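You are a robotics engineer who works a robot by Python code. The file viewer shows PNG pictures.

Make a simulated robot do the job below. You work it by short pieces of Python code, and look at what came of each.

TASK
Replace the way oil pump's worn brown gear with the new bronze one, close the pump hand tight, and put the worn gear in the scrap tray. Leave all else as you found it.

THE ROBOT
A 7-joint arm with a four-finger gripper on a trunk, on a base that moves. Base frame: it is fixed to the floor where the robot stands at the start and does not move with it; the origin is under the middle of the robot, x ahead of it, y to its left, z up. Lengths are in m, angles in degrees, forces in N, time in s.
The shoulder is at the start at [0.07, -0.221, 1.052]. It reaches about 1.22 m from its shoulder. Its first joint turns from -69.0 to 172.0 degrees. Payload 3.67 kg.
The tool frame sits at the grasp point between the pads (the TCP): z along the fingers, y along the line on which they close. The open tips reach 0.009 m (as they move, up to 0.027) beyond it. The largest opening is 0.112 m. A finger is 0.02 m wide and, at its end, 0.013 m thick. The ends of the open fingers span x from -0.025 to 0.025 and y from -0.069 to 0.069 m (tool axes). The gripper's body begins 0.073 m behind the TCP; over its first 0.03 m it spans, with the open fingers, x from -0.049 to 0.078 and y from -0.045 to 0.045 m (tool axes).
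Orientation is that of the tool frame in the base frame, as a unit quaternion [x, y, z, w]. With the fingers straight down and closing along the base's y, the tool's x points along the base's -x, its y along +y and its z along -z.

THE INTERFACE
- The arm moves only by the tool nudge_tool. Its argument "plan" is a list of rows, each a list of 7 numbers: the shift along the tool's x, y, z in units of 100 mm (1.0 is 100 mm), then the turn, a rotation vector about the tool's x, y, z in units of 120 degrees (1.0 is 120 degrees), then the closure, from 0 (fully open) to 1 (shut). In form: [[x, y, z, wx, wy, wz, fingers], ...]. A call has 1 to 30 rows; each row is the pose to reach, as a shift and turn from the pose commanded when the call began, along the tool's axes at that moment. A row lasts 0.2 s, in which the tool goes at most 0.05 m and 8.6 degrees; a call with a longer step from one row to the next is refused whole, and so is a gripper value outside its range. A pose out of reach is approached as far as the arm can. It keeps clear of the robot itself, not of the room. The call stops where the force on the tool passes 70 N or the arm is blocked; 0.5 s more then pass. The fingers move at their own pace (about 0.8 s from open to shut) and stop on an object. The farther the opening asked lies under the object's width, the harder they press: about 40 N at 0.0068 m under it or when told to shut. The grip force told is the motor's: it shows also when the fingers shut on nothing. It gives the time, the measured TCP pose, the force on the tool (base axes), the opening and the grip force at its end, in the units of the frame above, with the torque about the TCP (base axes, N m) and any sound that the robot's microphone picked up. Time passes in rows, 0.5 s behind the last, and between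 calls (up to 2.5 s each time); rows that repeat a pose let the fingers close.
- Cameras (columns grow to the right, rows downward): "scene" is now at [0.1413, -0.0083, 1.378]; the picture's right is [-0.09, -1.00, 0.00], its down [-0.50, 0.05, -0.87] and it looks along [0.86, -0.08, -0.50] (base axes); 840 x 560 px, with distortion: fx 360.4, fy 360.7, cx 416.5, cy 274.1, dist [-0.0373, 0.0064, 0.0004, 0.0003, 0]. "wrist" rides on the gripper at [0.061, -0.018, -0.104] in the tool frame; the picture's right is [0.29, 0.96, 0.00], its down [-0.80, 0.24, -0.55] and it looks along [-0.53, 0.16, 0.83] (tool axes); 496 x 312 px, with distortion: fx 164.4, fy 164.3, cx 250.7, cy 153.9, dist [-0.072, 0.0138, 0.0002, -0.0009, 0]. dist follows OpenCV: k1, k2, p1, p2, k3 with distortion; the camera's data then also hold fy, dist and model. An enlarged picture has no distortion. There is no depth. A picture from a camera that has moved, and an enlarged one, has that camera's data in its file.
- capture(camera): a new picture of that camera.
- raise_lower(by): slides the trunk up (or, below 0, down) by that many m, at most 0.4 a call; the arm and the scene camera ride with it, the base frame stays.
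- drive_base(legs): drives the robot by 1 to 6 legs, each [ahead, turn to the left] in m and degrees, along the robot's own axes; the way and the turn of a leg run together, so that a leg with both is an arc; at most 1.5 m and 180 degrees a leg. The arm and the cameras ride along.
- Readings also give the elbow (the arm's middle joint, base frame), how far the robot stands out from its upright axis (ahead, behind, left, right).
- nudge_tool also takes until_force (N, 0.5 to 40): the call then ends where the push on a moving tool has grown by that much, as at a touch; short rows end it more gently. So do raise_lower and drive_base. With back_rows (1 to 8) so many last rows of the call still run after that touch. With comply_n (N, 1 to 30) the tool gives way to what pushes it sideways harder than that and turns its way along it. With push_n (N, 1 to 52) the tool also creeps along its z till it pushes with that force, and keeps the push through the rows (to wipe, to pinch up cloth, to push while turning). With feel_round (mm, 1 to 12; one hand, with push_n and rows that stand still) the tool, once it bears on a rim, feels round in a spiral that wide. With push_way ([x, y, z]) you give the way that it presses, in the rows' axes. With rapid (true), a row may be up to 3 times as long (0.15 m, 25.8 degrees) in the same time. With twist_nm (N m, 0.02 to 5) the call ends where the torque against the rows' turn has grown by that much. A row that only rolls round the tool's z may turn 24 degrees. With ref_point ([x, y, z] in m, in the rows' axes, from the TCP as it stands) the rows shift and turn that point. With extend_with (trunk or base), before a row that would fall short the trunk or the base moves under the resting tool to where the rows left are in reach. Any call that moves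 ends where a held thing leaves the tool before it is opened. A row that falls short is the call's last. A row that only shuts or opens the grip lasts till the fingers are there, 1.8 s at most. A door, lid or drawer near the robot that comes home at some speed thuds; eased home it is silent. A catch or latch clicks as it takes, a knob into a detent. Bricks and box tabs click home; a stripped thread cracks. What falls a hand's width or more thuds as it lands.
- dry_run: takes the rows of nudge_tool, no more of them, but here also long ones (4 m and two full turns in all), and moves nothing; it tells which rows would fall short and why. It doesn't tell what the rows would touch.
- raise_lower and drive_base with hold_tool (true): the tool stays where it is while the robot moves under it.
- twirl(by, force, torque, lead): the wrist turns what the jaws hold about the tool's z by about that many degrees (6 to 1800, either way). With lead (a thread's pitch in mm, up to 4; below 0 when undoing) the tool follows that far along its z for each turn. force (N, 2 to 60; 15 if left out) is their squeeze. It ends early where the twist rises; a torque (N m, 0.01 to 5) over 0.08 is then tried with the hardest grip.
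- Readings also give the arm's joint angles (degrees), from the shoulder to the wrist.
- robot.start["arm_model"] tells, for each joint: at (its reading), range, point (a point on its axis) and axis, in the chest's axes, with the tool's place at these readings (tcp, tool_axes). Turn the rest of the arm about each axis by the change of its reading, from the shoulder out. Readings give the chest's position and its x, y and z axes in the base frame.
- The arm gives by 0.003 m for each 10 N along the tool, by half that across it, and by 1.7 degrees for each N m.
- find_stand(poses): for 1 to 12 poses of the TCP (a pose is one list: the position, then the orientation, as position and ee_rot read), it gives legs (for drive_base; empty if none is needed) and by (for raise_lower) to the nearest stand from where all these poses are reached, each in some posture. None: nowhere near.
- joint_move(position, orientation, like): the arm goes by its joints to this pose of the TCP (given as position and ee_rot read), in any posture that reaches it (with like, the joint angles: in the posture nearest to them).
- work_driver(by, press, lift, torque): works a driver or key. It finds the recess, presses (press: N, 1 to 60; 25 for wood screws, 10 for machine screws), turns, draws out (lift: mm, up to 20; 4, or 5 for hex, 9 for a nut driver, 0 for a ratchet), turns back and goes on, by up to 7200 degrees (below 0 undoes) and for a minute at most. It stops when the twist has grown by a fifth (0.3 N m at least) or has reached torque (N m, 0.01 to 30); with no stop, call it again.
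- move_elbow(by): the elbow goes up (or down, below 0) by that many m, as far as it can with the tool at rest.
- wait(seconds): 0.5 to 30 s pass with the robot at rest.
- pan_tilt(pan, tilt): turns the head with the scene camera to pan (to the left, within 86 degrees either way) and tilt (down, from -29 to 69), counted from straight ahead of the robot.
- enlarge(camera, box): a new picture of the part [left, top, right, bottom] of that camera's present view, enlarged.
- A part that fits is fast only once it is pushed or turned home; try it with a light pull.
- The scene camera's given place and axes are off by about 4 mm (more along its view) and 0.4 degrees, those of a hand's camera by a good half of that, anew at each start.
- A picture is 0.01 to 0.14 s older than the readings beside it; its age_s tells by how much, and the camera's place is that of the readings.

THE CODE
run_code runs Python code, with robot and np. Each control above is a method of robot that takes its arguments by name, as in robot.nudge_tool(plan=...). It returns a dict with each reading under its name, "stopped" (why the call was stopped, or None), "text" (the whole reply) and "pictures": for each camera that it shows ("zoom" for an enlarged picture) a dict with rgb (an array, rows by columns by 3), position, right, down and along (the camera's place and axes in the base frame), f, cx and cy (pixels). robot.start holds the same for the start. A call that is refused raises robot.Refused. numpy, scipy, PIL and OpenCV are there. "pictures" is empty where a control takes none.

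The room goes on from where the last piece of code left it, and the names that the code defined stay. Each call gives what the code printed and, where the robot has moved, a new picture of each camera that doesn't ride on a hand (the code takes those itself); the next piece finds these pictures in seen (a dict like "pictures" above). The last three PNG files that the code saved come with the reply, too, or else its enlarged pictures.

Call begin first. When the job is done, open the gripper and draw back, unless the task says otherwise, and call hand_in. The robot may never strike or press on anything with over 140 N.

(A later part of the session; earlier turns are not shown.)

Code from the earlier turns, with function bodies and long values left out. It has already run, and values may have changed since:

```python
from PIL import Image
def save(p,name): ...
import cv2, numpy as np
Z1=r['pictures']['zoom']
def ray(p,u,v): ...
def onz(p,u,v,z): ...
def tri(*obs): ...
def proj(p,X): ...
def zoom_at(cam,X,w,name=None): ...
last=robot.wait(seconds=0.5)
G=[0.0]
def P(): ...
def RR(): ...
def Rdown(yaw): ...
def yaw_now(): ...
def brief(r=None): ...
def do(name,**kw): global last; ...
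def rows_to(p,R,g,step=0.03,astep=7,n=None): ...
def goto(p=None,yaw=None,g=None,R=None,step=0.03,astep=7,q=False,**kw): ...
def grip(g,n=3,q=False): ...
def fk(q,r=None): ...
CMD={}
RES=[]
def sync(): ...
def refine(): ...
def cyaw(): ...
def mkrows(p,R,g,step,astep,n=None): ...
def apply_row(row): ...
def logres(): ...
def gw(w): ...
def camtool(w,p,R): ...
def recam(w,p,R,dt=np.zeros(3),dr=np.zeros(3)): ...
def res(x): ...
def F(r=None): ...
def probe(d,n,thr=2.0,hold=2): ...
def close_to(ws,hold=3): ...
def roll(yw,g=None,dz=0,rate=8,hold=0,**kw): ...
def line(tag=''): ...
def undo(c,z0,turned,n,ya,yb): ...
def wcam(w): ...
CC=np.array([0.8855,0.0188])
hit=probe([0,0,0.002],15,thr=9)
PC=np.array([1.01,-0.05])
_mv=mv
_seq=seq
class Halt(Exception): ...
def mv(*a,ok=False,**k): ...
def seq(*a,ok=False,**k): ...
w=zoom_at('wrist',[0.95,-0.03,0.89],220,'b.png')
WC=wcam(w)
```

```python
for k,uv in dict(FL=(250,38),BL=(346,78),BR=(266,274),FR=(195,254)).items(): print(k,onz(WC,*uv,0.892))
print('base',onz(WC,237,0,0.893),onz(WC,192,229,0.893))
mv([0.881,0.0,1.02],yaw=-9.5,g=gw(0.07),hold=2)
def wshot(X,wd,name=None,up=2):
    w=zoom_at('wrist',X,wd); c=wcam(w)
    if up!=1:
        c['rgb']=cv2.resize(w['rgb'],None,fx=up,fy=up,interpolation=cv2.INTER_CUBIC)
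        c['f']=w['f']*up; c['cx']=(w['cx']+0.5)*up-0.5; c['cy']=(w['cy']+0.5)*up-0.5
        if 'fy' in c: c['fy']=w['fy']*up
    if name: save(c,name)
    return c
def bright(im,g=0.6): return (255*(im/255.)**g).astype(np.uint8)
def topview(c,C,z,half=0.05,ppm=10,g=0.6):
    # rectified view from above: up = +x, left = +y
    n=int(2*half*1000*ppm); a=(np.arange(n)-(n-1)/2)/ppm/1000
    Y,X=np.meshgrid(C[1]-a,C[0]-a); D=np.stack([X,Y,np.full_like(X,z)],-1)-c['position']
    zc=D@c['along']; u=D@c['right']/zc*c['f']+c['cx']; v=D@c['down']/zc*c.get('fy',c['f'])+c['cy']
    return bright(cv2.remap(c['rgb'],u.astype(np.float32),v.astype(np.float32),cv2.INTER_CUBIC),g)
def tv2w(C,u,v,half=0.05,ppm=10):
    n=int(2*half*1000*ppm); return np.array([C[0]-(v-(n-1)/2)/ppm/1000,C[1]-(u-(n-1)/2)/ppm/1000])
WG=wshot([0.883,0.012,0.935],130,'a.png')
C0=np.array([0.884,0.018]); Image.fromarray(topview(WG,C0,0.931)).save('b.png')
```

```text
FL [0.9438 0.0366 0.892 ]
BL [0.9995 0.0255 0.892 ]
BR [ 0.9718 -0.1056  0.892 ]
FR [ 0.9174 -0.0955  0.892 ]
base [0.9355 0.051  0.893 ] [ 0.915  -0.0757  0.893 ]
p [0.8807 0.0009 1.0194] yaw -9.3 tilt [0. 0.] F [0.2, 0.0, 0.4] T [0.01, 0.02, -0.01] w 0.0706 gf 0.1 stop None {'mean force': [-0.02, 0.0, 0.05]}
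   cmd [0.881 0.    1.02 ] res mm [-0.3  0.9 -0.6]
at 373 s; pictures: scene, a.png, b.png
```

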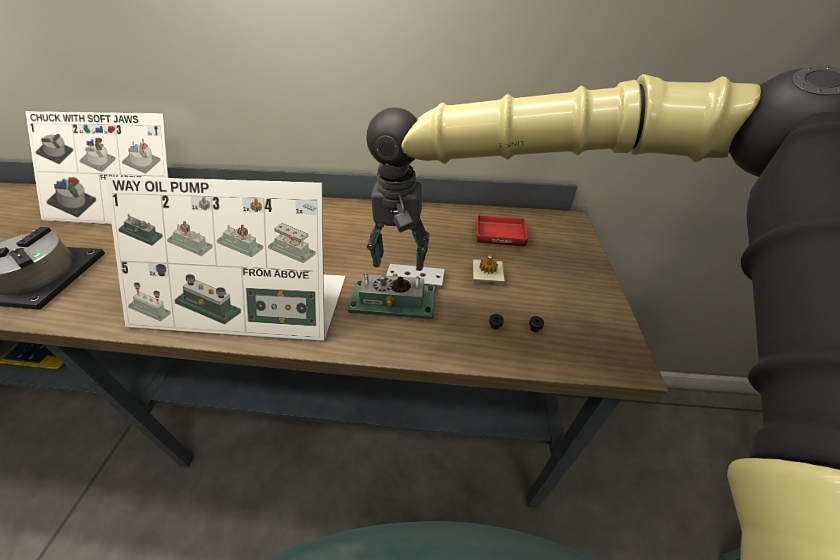

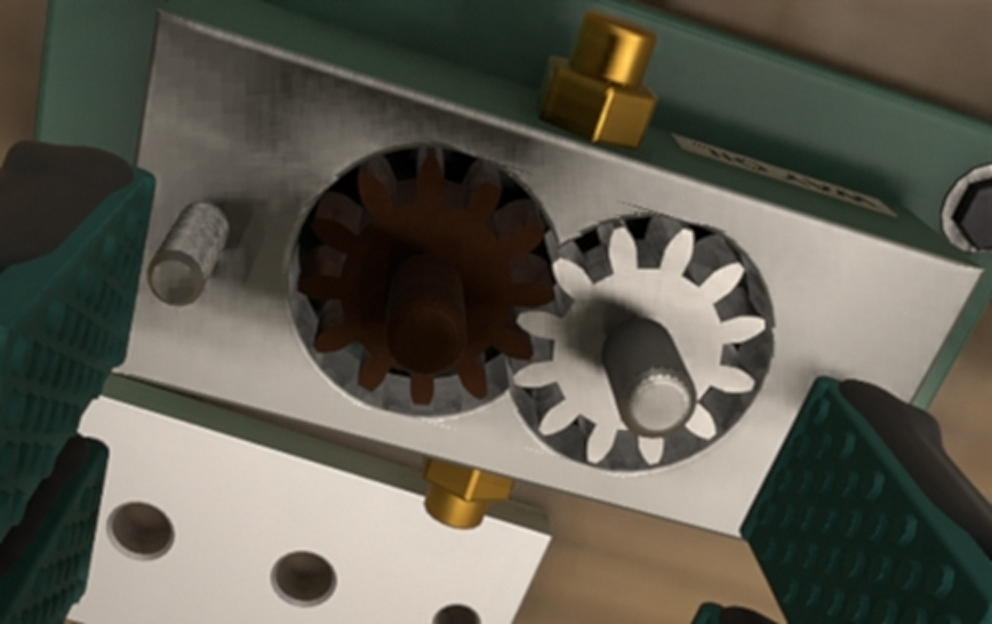

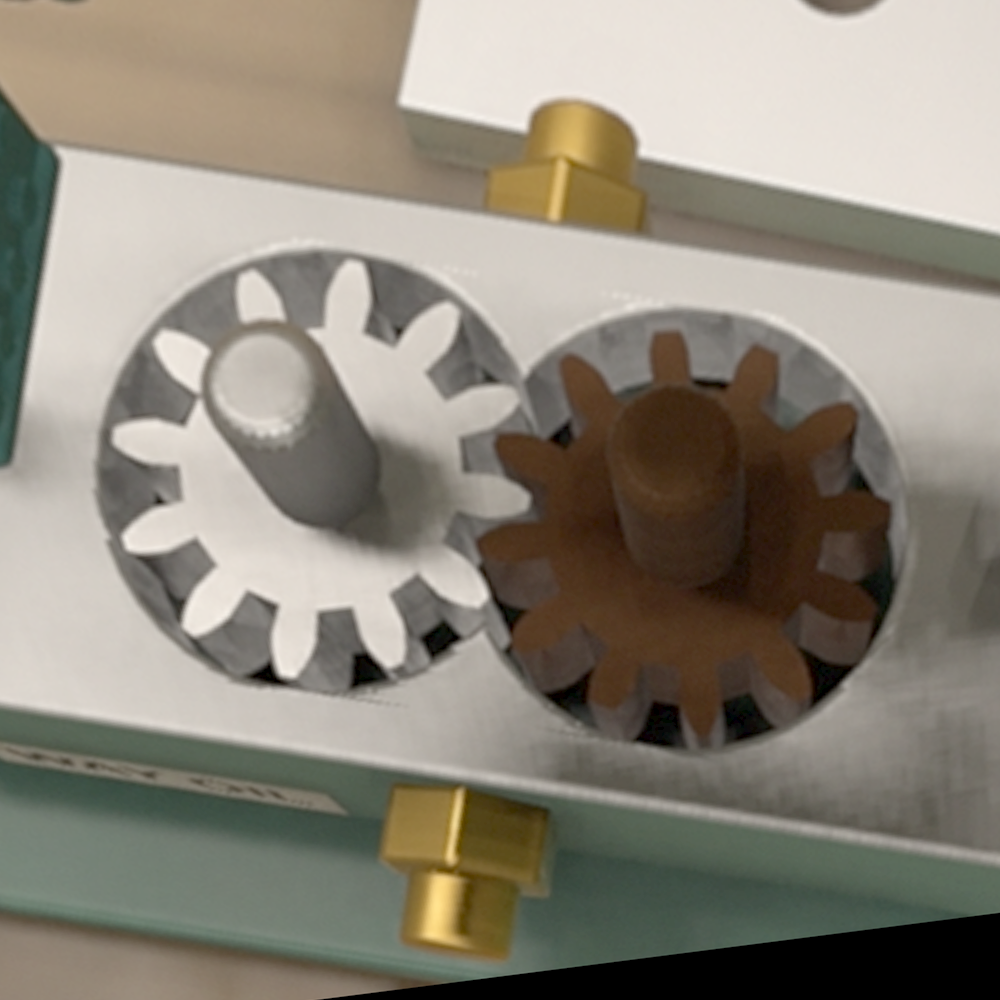

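```python
GB=tv2w(C0,685,530); GS=tv2w(C0,322,468); print(GB,GS)
mv([*GB,0.99],g=gw(0.022),hold=1,q=True)
probe([0,0,-0.005],6,thr=2)
close_to([0.015,0.011,0.007])
A1=zoom_at('scene',[*GB,0.945],80,'a.png')
w=wshot([*GB,0.94],100,'b.png')
```

```text
[ 0.881  -0.0006] [0.8871 0.0357]
   [ 0.881  -0.0006  0.985 ] [ 0.01  0.42 -0.39] [0.01, 0.0, -0.02] 0.022
   [ 0.881  -0.0006  0.98  ] [-0.14  0.53  0.  ] [0.02, 0.02, 0.0] 0.022
   [ 0.881  -0.0006  0.975 ] [ 0.12 -0.13  0.11] [-0.01, 0.02, -0.01] 0.022
   [ 0.881  -0.0006  0.97  ] [ 0.08  0.28 -0.51] [-0.02, 0.02, 0.05] 0.022
   [ 0.881  -0.0006  0.965 ] [ 0.21 -0.13 -0.03] [0.05, -0.03, -0.02] 0.022
   [ 0.881  -0.0006  0.96  ] [-0.18 -0.27 -0.05] [0.02, -0.01, -0.03] 0.022
  ask 0.015 w 0.015 gf 0.1 F [0.1  0.17 0.03] T [-0.03, 0.02, 0.02]
  ask 0.011 w 0.0112 gf 0.0 F [-0.18 -0.13 -0.12] T [0.0, -0.01, 0.03]
  ask 0.007 w 0.007 gf 1.1 F [-0.91  1.22  0.95] T [0.02, 0.01, 0.0]
at 382 s; pictures: scene, a.png, b.png
```

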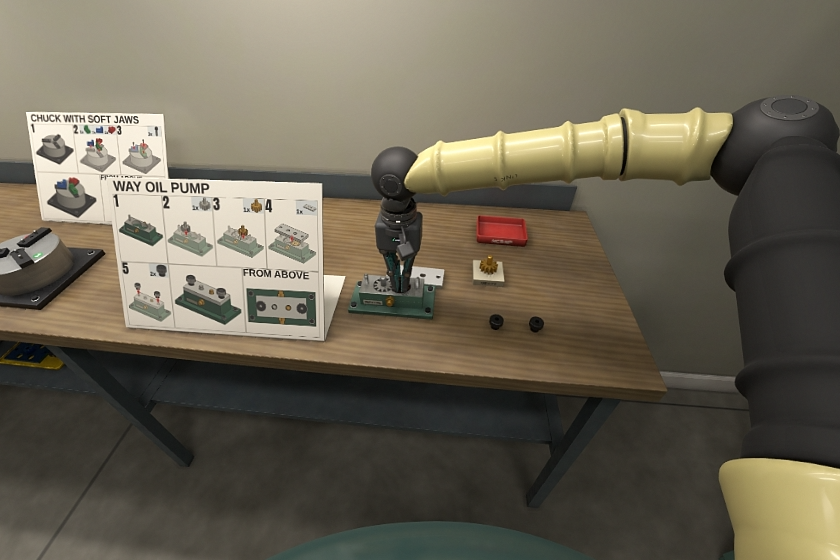

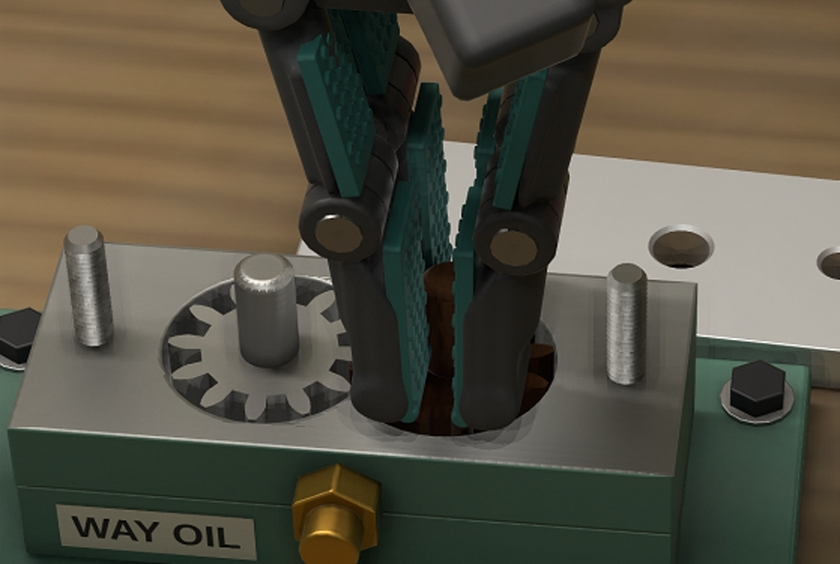

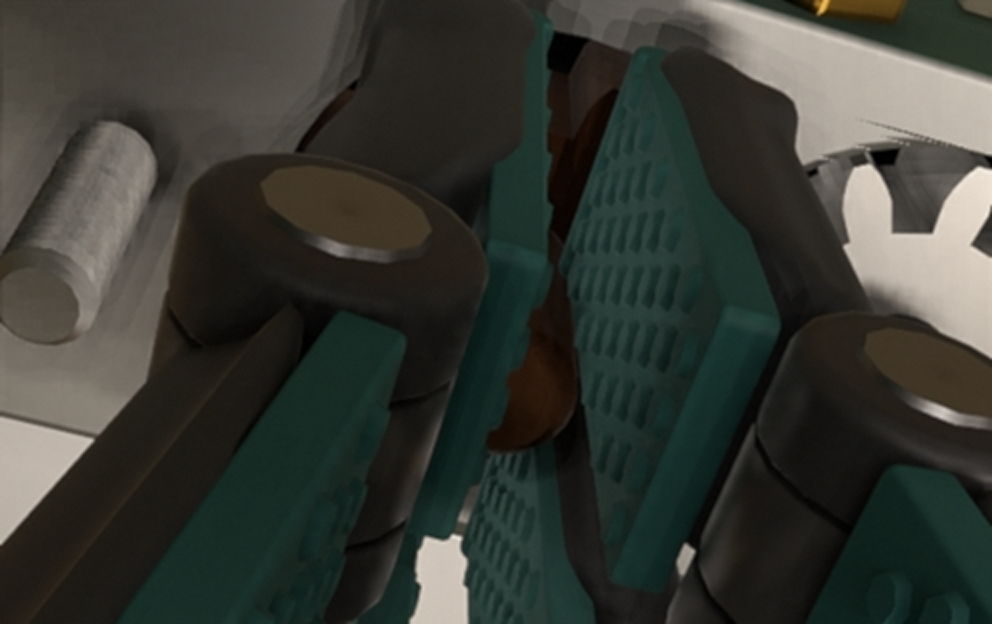

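```python
close_to([0.0035,0.0])
zGear=CMD['p'][2]
probe([0,0,0.002],4,thr=8)
A1=zoom_at('scene',[*GB,0.945],80,'a.png')
```

```text
ask 0.0035 w 0.0062 gf 12.7 F [-0.83  2.04  0.51] T [0.08, 0.0, -0.01]
  ask 0.0 w 0.0062 gf 12.5 F [-1.28  2.18  0.67] T [0.05, 0.04, 0.02]
   [ 0.881  -0.0006  0.962 ] [-1.12  1.29 -2.56] [0.07, 0.07, 0.0] 0.0062
   [ 0.881  -0.0006  0.964 ] [-1.03  3.34 -2.63] [0.17, 0.06, -0.02] 0.0062
   [ 0.881  -0.0006  0.966 ] [-0.98  3.56 -2.18] [0.21, 0.09, 0.03] 0.0062
   [ 0.881  -0.0006  0.968 ] [-1.53  1.92 -2.  ] [0.08, 0.11, -0.04] 0.0062
at 392 s; pictures: scene, a.png
```

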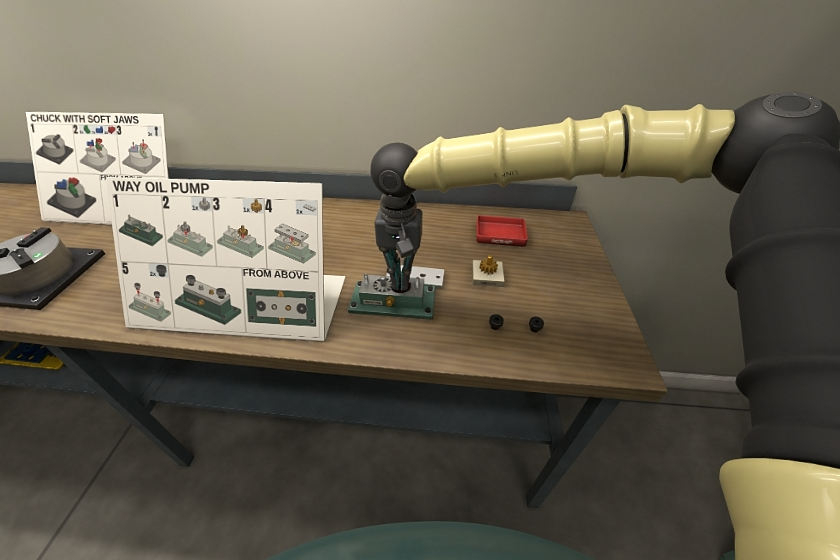

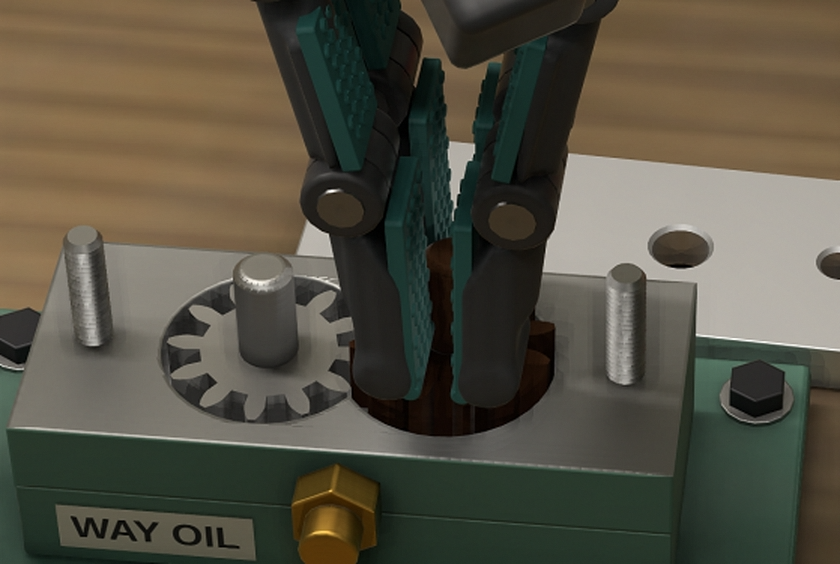

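```python
print(G,last['text'])
GB2=GB+[-0.0002,0.0005]
mv([*GB2,CMD['p'][2]],hold=2,q=True); line()
for i in range(16):
    mv(d=[0,0,0.002],hold=2,q=True); line()
    if F()[2]<-8: break
A1=zoom_at('scene',[*GB,0.955],80,'a.png')
```

```text
[1.0] clock: 391.5
position: [0.8815, -0.0006, 0.9666]
ee_rot: [0.082, 0.997, -0.002, -0.004]
force: [-2.3, 1.3, -2.4]
mean force: [-1.53, 1.92, -2.0]
wrist_torque: [0.08, 0.11, -0.04]
grip_width: 0.0062
grip_force: 12.1
joint angles: [109.1, 28.0, 71.1, 106.3, 104.1, 76.6, -97.2]
elbow: [0.7148, -0.4373, 1.2918]
joints allow a turn about the tool's z of: [310.0, -70.0]
trunk travel left (down, up): [-0.595, 0.245]
robot x, y, heading: [0.1959, -0.0017, -0.2]
stands out: [0.742, 0.28, 0.3, 0.52]
chest position: [0.1957, -0.0011, 1.1471]
chest axes: [[1.0, -0.0068, -0.0003], [0.0068, 1.0, 0.0002], [0.0002, -0.0002, 1.0]]
head pan, tilt: [-3.0, 42.1]
 z 0.9680 yaw -9.4 [-1.18  1.58 -1.78] [0.1, 0.08, -0.01] 0.0062 12.7 []
 z 0.9700 yaw -9.4 [-0.09 -0.05 -1.43] [0.05, 0.0, -0.01] 0.0062 13.0 []
 z 0.9720 yaw -9.4 [-0.09 -0.33 -1.84] [-0.02, 0.01, 0.0] 0.0062 13.0 []
 z 0.9740 yaw -9.4 [-0.02 -0.05 -1.69] [0.0, 0.01, 0.01] 0.0062 12.6 []
 z 0.9760 yaw -9.4 [-0.28 -0.09 -1.45] [-0.01, -0.03, 0.05] 0.0062 12.5 []
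 z 0.9780 yaw -9.4 [ 0.16 -0.18 -1.13] [0.01, 0.03, -0.02] 0.0062 13.0 []
 z 0.9800 yaw -9.4 [ 0.1  -0.19 -1.07] [0.0, 0.02, -0.02] 0.0062 12.5 []
 z 0.9820 yaw -9.4 [-0.09  0.19 -1.53] [0.05, -0.01, -0.03] 0.0062 12.3 []
 z 0.9840 yaw -9.4 [ 0.1   0.09 -1.58] [0.01, 0.02, 0.0] 0.0062 12.6 []
 z 0.9860 yaw -9.4 [-0.51  0.17 -1.3 ] [0.01, 0.02, -0.02] 0.0062 12.6 []
 z 0.9880 yaw -9.4 [-0.25  0.09 -1.88] [-0.04, -0.02, 0.01] 0.0062 12.8 []
 z 0.9900 yaw -9.4 [ 0.3  -0.3  -1.39] [0.0, 0.01, -0.01] 0.0062 12.5 []
 z 0.9920 yaw -9.4 [-0.34 -0.28 -1.34] [-0.02, 0.02, -0.04] 0.0062 13.0 []
 z 0.9940 yaw -9.4 [-0.24 -0.27 -1.28] [0.0, 0.0, 0.01] 0.0062 13.3 []
 z 0.9960 yaw -9.4 [-0.32 -0.03 -1.13] [-0.02, 0.0, 0.0] 0.0062 12.6 []
 z 0.9980 yaw -9.4 [-0.07  0.13 -1.47] [-0.03, 0.01, 0.01] 0.0062 12.9 []
 z 1.0000 yaw -9.4 [-0.31  0.   -1.85] [0.02, 0.01, -0.03] 0.0062 12.9 []
at 404 s; pictures: scene, a.png
```

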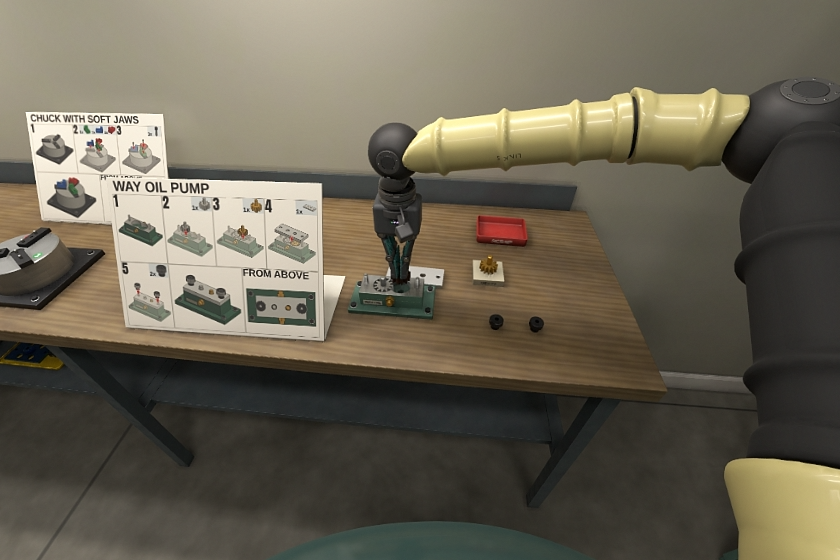

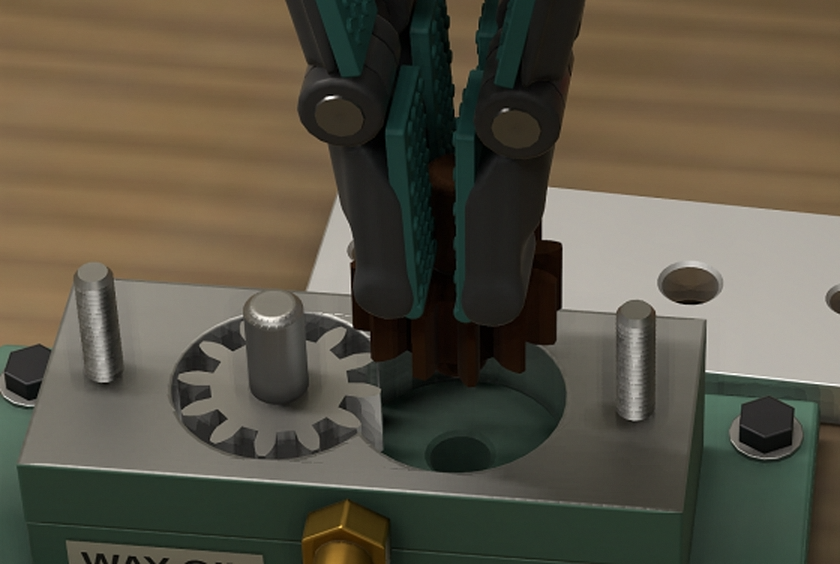

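```python
mv([*GB2,1.025],step=0.005,hold=2,q=True); line()
ZP=zoom_at('scene',[*GB,0.96],90,'b.png')
TR=np.array([1.116,-0.276])
mv([0.95,-0.10,1.025],step=0.01,hold=2,q=True); line()
mv([*TR,1.0],step=0.01,hold=2,q=True); line()
mv([*TR,0.965],step=0.01,hold=2,q=True); line()
A1=zoom_at('scene',[*TR,0.92],100,'a.png')
w=wshot([*TR,0.89],260,'c.png',up=1)
```

```text
z 1.0250 yaw -9.4 [-0.01 -0.03 -1.17] [0.0, -0.02, 0.01] 0.0062 12.4 []
 z 1.0250 yaw -9.4 [ 0.35  0.   -1.24] [-0.02, -0.01, 0.0] 0.0062 12.6 []
 z 1.0000 yaw -9.4 [ 0.21 -0.12 -1.74] [-0.01, 0.0, -0.04] 0.0062 12.4 []
 z 0.9650 yaw -9.4 [ 0.03  0.12 -1.43] [-0.02, 0.01, 0.01] 0.0062 12.2 []
at 415 s; pictures: scene, b.png, a.png, c.png
```

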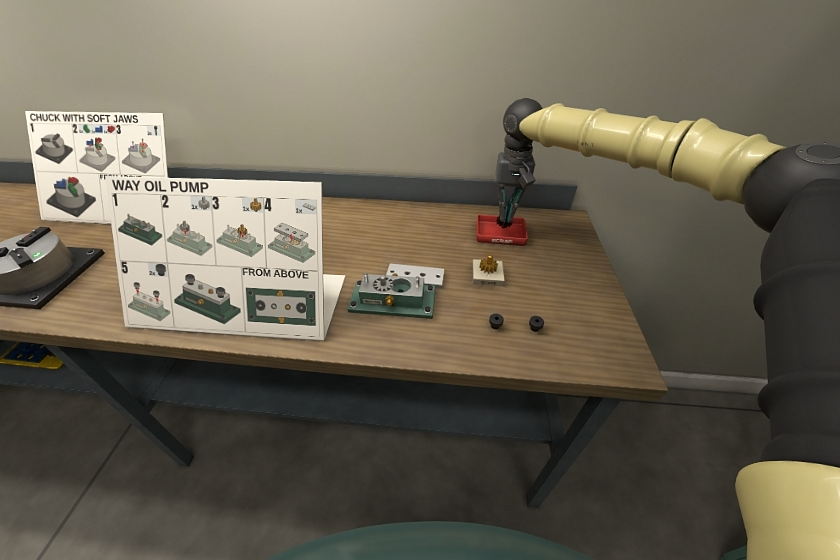

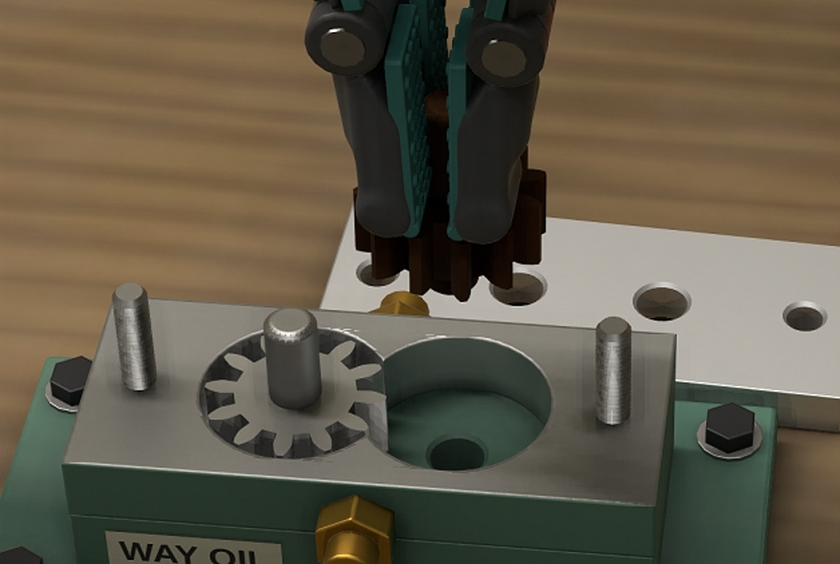

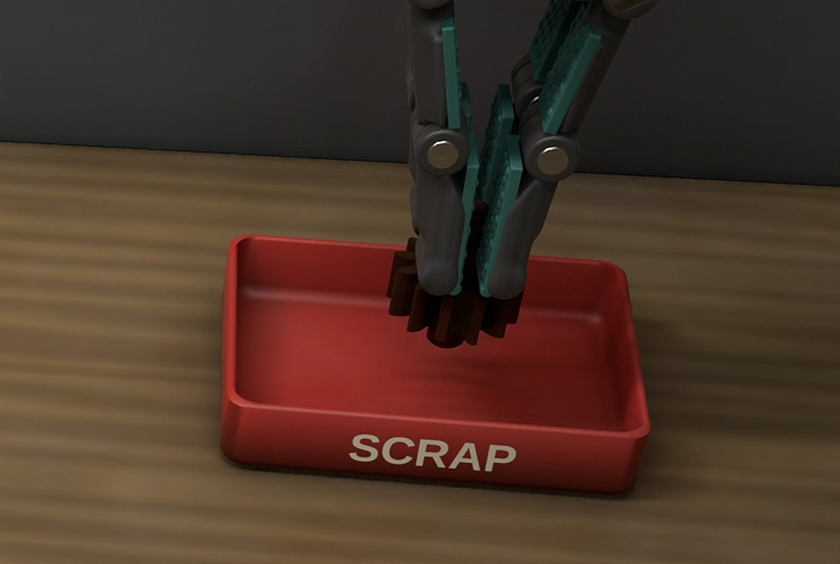

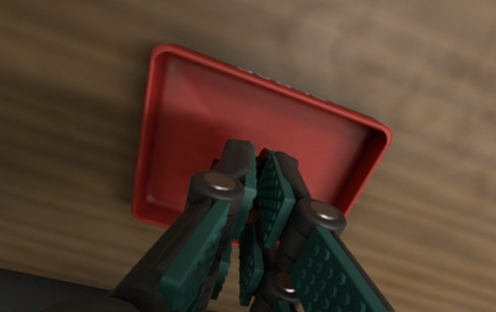

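```python
mv([*TR,0.950],step=0.005,hold=2,q=True); line()
hit=probe([0,0,-0.0015],14,thr=0.5); print(hit)
if hit:
    zT=CMD['p'][2]
    mv(g=gw(0.012),hold=3,q=True); line(); mv(g=gw(0.03),hold=3,q=True); line()
    mv(d=[0,0,0.04],step=0.008,hold=1,q=True); line()
    mv([*TR,1.02],q=True)
A1=zoom_at('scene',[*TR,0.90],100,'a.png')
```

```text
z 0.9500 yaw -9.4 [ 0.25  0.06 -2.  ] [0.01, 0.02, 0.01] 0.0062 13.1 []
   [ 1.116  -0.276   0.9485] [ 0.44 -0.14 -1.76] [0.01, 0.01, -0.02] 0.0062
   [ 1.116 -0.276  0.947] [ 0.46 -0.41 -1.22] [-0.02, 0.0, 0.02] 0.0062
   [ 1.116  -0.276   0.9455] [-0.15 -0.44 -1.45] [-0.01, 0.02, -0.03] 0.0062
   [ 1.116 -0.276  0.944] [-0.1   0.05 -1.04] [-0.07, 0.01, 0.0] 0.0062
   [ 1.116  -0.276   0.9425] [-0.63 -0.32  1.66] [-0.01, 0.04, 0.01] 0.0062
True
 z 0.9425 yaw -9.4 [-0.35 -0.04  0.48] [-0.02, 0.01, -0.01] 0.0121 0.0 []
 z 0.9425 yaw -9.4 [0.03 0.05 0.22] [0.03, -0.02, 0.02] 0.0301 0.1 []
 z 0.9825 yaw -9.4 [ 0.2 -0.4  0.5] [0.03, 0.02, 0.02] 0.0301 0.0 []
at 425 s; pictures: scene, a.png
```

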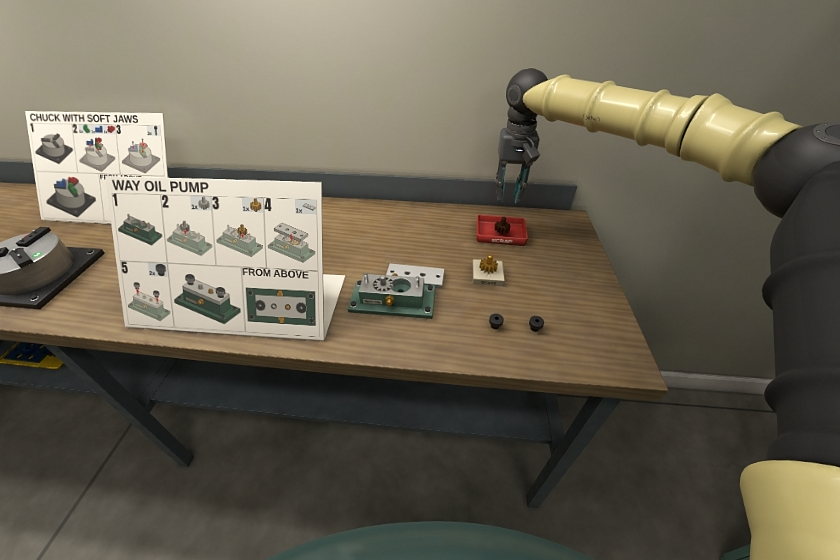

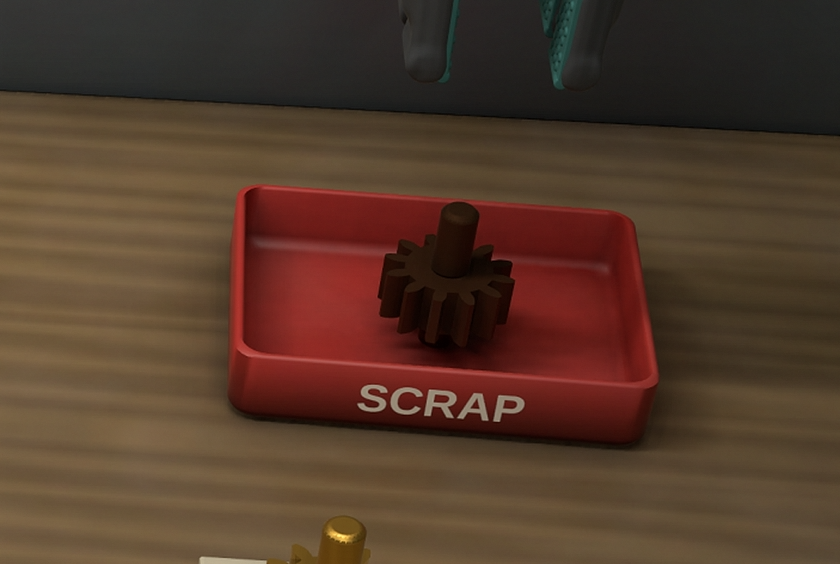

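```python
mv([0.9605,-0.207,1.02],g=gw(0.07),q=True); mv([0.9605,-0.207,1.0],hold=2)
WN=wshot([0.9605,-0.207,0.915],100,'a.png')
C1=np.array([0.9605,-0.207]); Image.fromarray(topview(WN,C1,0.912,half=0.04)).save('b.png')
ZN=zoom_at('scene',[0.9565,-0.2128,0.915],70,'c.png')
```

```text
p [ 0.96   -0.2055  0.9992] yaw -9.4 tilt [ 0.1  -0.24] F [0.3, 0.3, -0.4] T [-0.02, 0.0, 0.02] w 0.0699 gf 0.2 stop None {'mean force': [0.11, 0.17, -0.52]}
   cmd [ 0.9605 -0.207   1.    ] res mm [-0.5  1.5 -0.8]
at 428 s; pictures: scene, a.png, b.png, c.png
```

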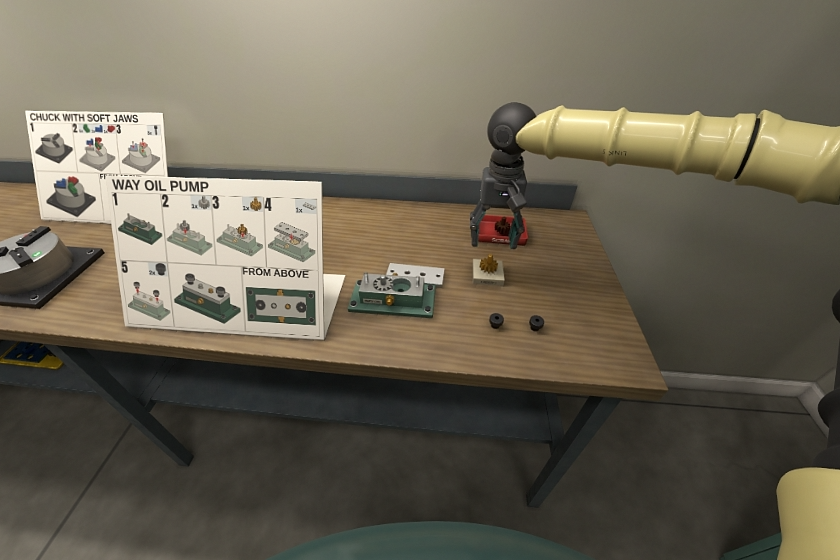

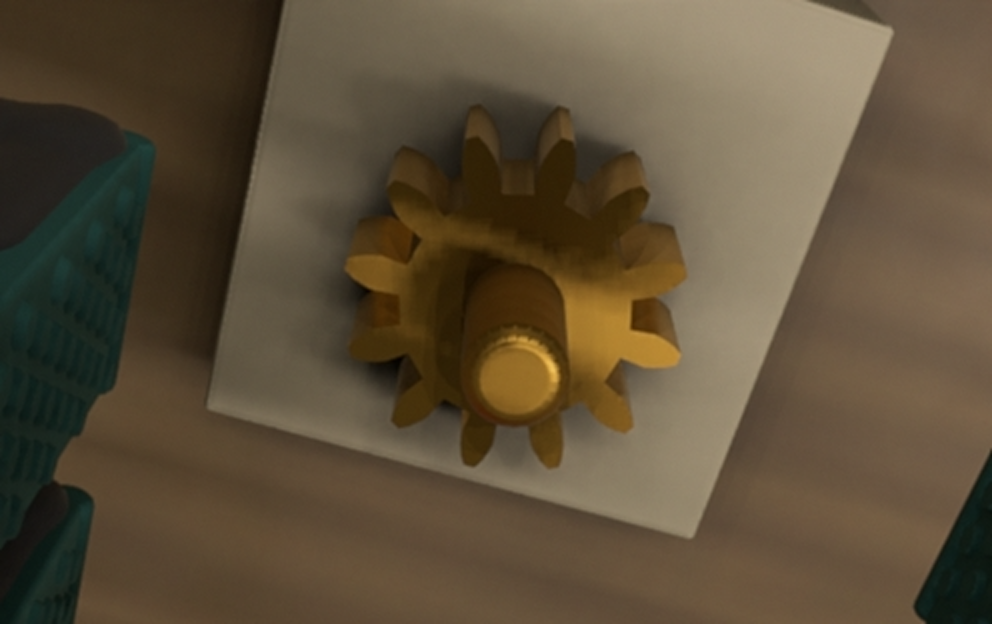

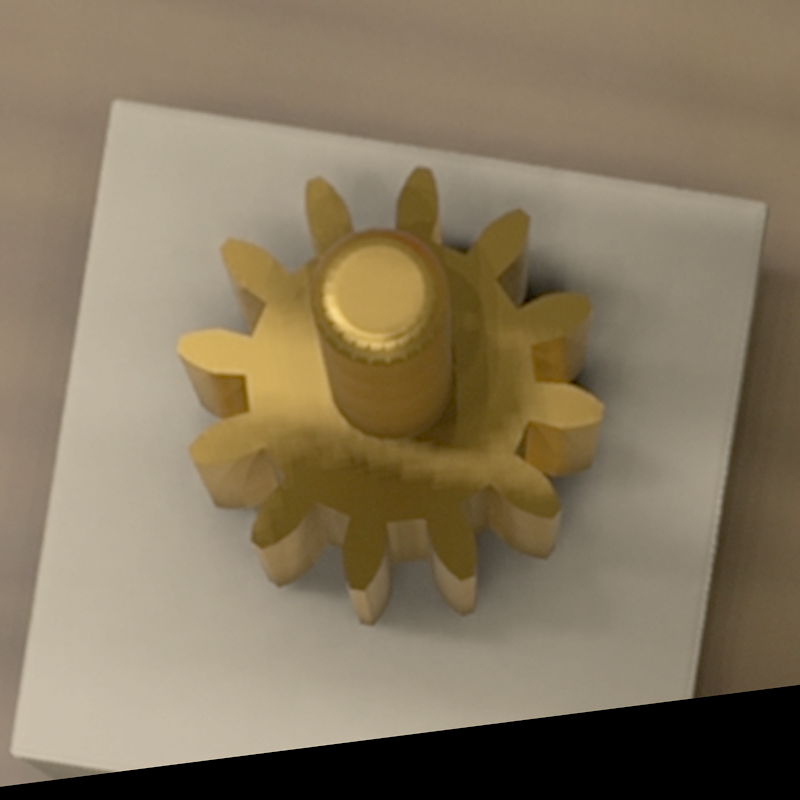

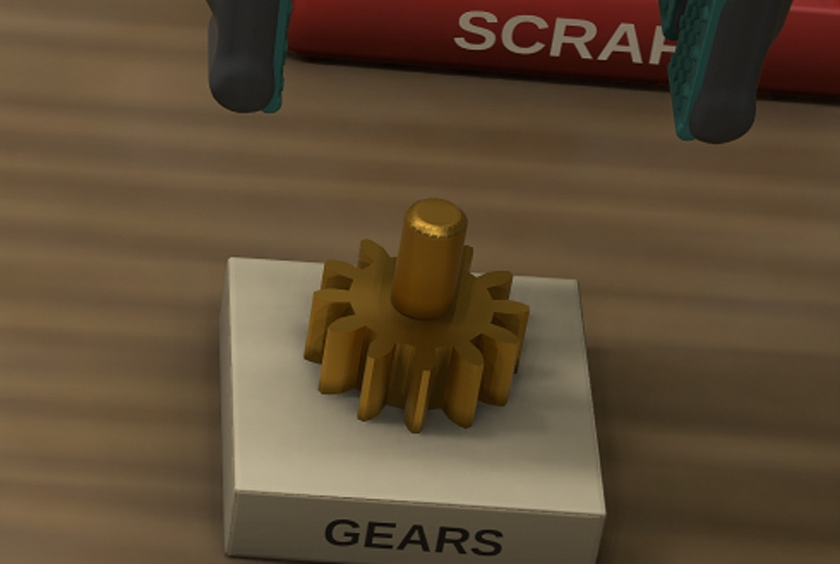

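```python
GN=tv2w(C1,391,378,half=0.04); print(GN, tri((WN,519,378),(Z1,396,261))[0], onz(WN,519,378,0.9335))
mv([*GN,0.975],yaw=-21.7,g=gw(0.022),hold=1,q=True)
mv([*GN,0.951],step=0.006,hold=1,q=True)
probe([0,0,-0.003],3,thr=1.5)
close_to([0.012])
A1=zoom_at('scene',[0.9565,-0.2128,0.925],70,'a.png')
```

```text
[ 0.9627 -0.2061] [ 0.962  -0.2097  0.9311] [ 0.9628 -0.2057  0.9335]
   [ 0.9627 -0.2061  0.948 ] [0.22 0.11 0.16] [0.0, -0.01, -0.02] 0.0216
   [ 0.9627 -0.2061  0.945 ] [ 0.12  0.17 -0.05] [0.0, 0.0, -0.01] 0.0216
   [ 0.9627 -0.2061  0.942 ] [-0.11 -0.55  0.1 ] [0.01, -0.01, 0.03] 0.0216
  ask 0.012 w 0.0119 gf 0.1 F [-0.13  0.36 -0.05] T [-0.01, 0.04, -0.01]
at 433 s; pictures: scene, a.png
```

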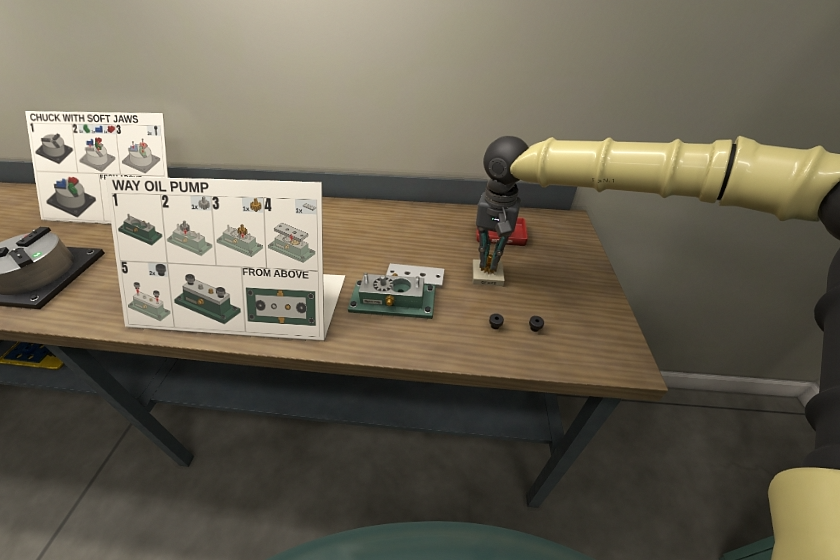

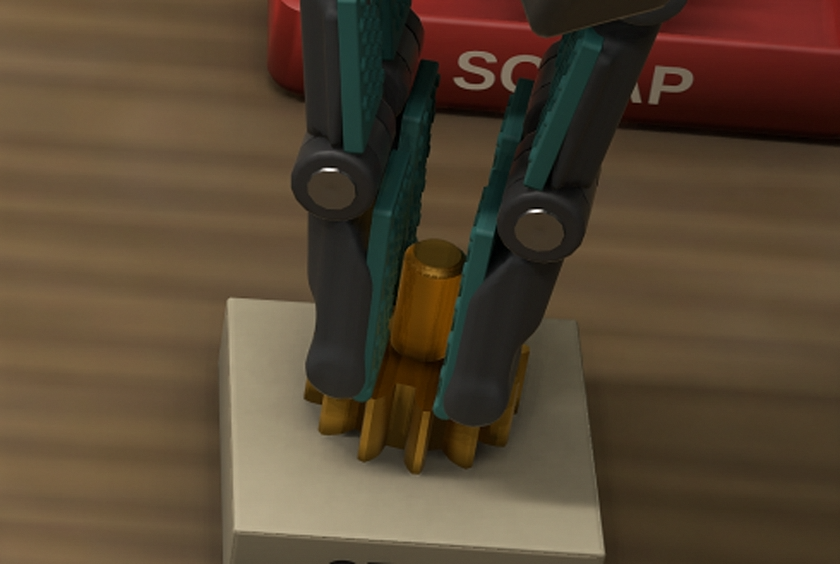

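```python
mv(g=1.0,hold=4,q=True); line()
zGN=CMD['p'][2]
for i in range(10):
    mv(d=[0,0,0.002],hold=2,q=True); line()
    if F()[2]<-8: break
A1=zoom_at('scene',[0.9565,-0.2128,0.925],70,'a.png')
```

```text
z 0.9420 yaw -21.7 [-2.67  1.55  0.3 ] [0.04, 0.16, 0.02] 0.0051 38.5 []
 z 0.9440 yaw -21.8 [-3.46  1.62 -2.07] [0.06, 0.15, 0.01] 0.0051 38.0 []
 z 0.9460 yaw -21.8 [-3.48  1.25 -2.49] [0.07, 0.19, -0.01] 0.0046 38.4 []
 z 0.9480 yaw -21.8 [-4.2   1.27 -2.79] [0.04, 0.21, -0.01] 0.0046 38.8 []
 z 0.9500 yaw -21.8 [-4.02  0.74 -2.14] [0.05, 0.2, 0.01] 0.0046 39.1 []
 z 0.9520 yaw -21.8 [-1.99  1.38 -2.17] [0.08, 0.08, 0.03] 0.0046 39.1 []
 z 0.9540 yaw -21.8 [ 0.08 -0.16 -1.61] [0.01, -0.02, -0.02] 0.0046 38.4 []
 z 0.9560 yaw -21.8 [ 0.38 -0.21 -1.14] [-0.02, -0.02, -0.01] 0.0046 39.2 []
 z 0.9580 yaw -21.8 [-0.11 -0.35 -1.79] [0.0, -0.06, 0.01] 0.0046 38.2 []
 z 0.9600 yaw -21.8 [-0.01  0.01 -1.06] [-0.02, 0.01, 0.01] 0.0046 38.0 []
 z 0.9620 yaw -21.8 [-0.13 -0.32 -1.39] [0.02, 0.02, 0.0] 0.0046 38.4 []
at 442 s; pictures: scene, a.png
```

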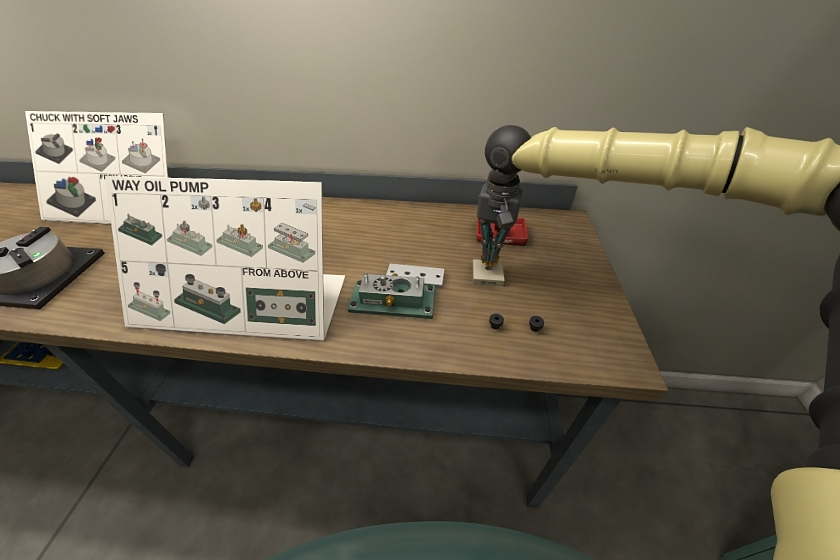

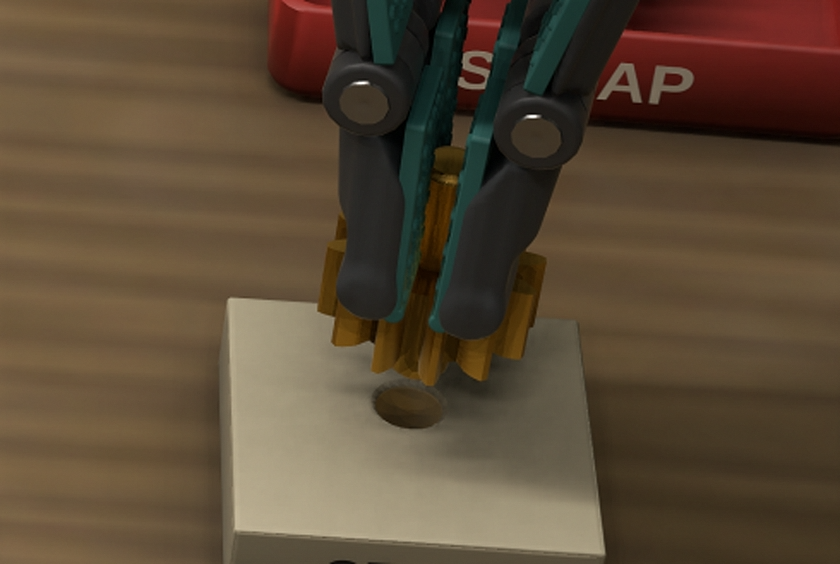

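```python
mv([*GN,1.025],step=0.008,hold=2,q=True); line()
mv([*GB2,1.025],yaw=-9.5,step=0.008,hold=2,q=True); line()
ZP2=zoom_at('scene',[*GB,0.96],90,'c.png')
mv([*GB2,1.0],step=0.005,hold=2); 
ZA=zoom_at('scene',[*GB,0.955],80,'a.png')
WG2=wshot([0.883,0.012,0.935],130,'b.png')
```

```text
z 1.0250 yaw -21.8 [-0.49  0.05 -1.68] [0.0, 0.03, 0.04] 0.0046 38.7 []
 z 1.0250 yaw -9.8 [-0.11  0.01 -2.1 ] [0.02, 0.06, 0.0] 0.0046 38.6 []
p [0.8805 0.0007 0.9968] yaw -9.8 tilt [ 0.11 -0.01] F [-0.8, -0.3, -1.6] T [-0.01, 0.02, -0.04] w 0.0046 gf 38.6 stop None {'mean force': [0.47, 0.36, -1.54]}
   cmd [ 0.8808 -0.0001  1.    ] res mm [-0.3  0.8 -3.2]
at 451 s; pictures: scene, c.png, a.png, b.png
```

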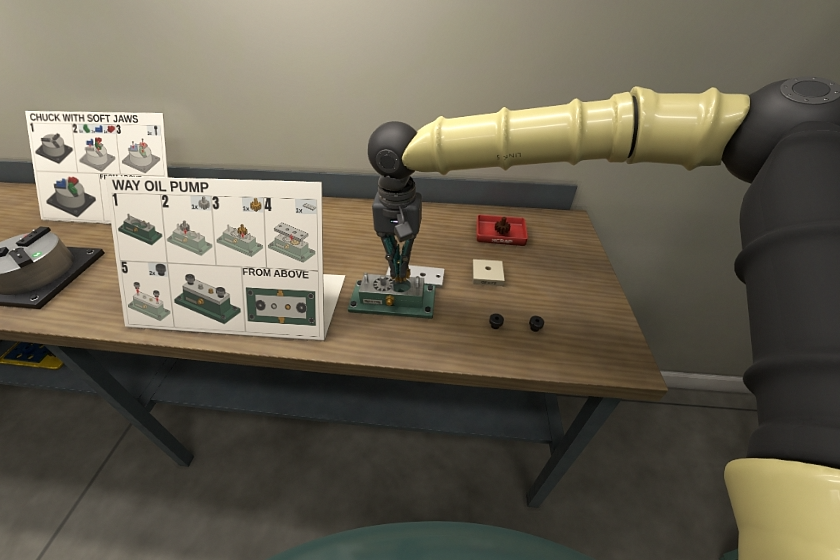

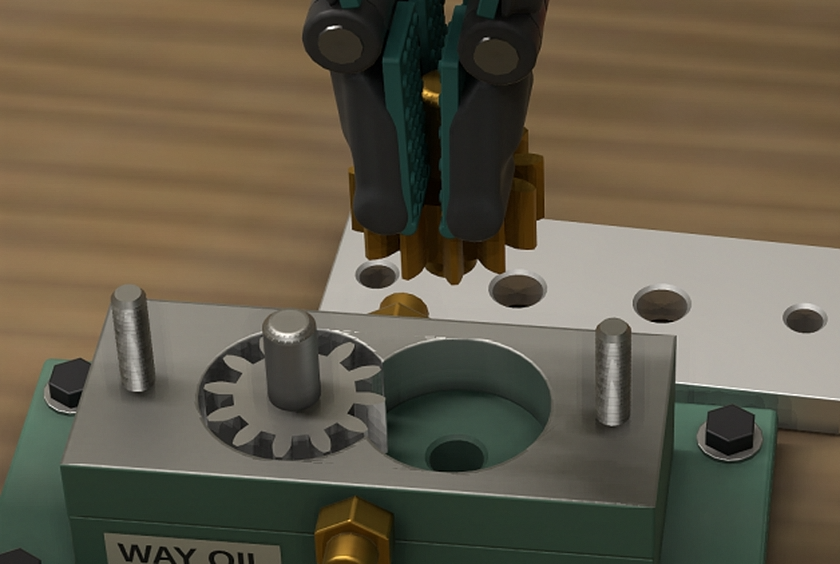

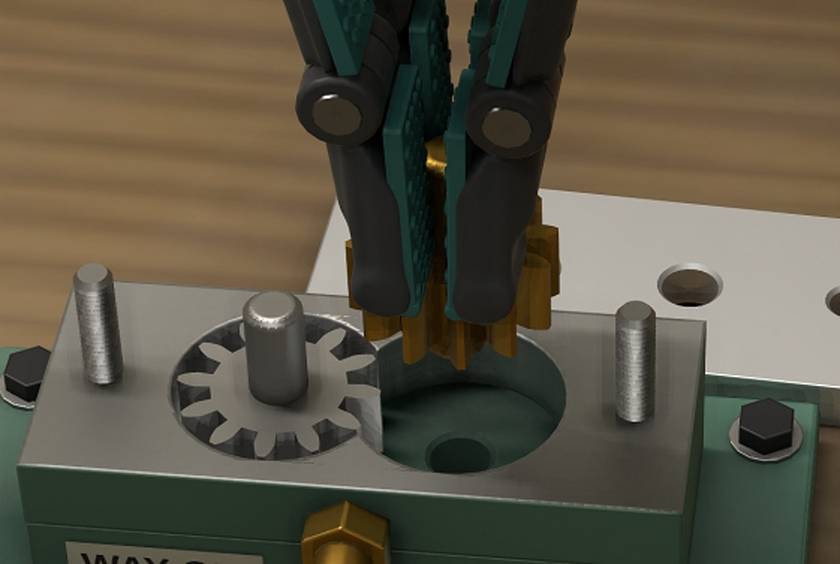

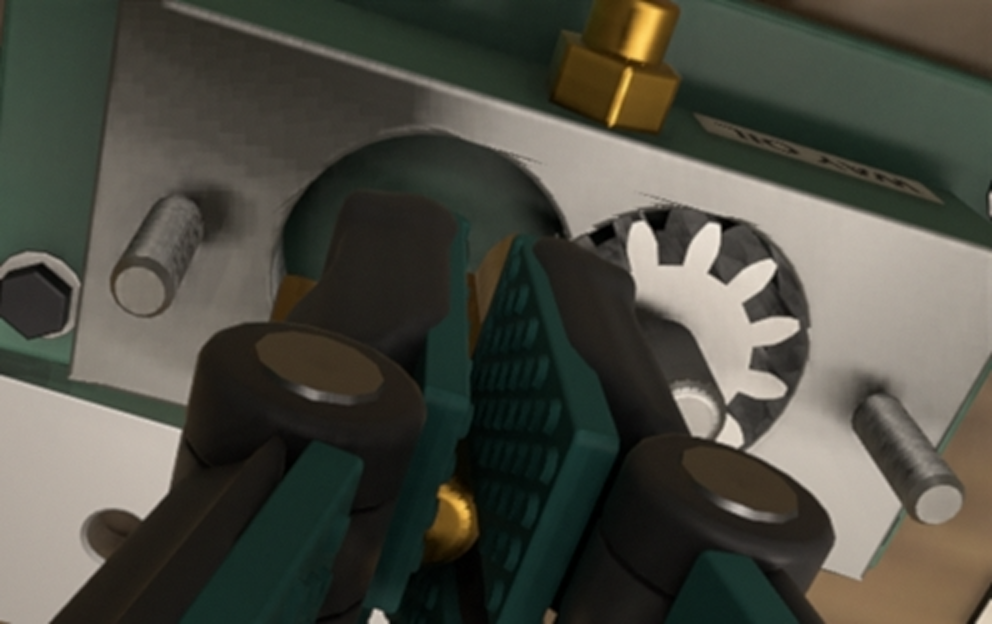

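```python
t1=topview(WG,C0,0.931,half=0.06,ppm=8); t2=topview(WG2,C0,0.931,half=0.06,ppm=8)
g1=cv2.cvtColor(t1,cv2.COLOR_RGB2GRAY); g2=cv2.cvtColor(t2,cv2.COLOR_RGB2GRAY)
Image.fromarray(np.dstack([g1,g2,g2])).save('a.png')
def match(g1,g2,box,m=25):
    l,t,r,b=box; T=g1[t:b,l:r]; S=g2[t-m:b+m,l-m:r+m]
    c=cv2.matchTemplate(S,T,cv2.TM_CCOEFF_NORMED); _,mx,_,loc=cv2.minMaxLoc(c); return loc[0]-m,loc[1]-m,round(mx,2)
print(match(g1,g2,(150,470,330,650)), match(g1,g2,(380,690,540,760)))
```

```text
(-10, 3, 0.98) (-4, 3, 0.89)
at 451 s; pictures: a.png
```

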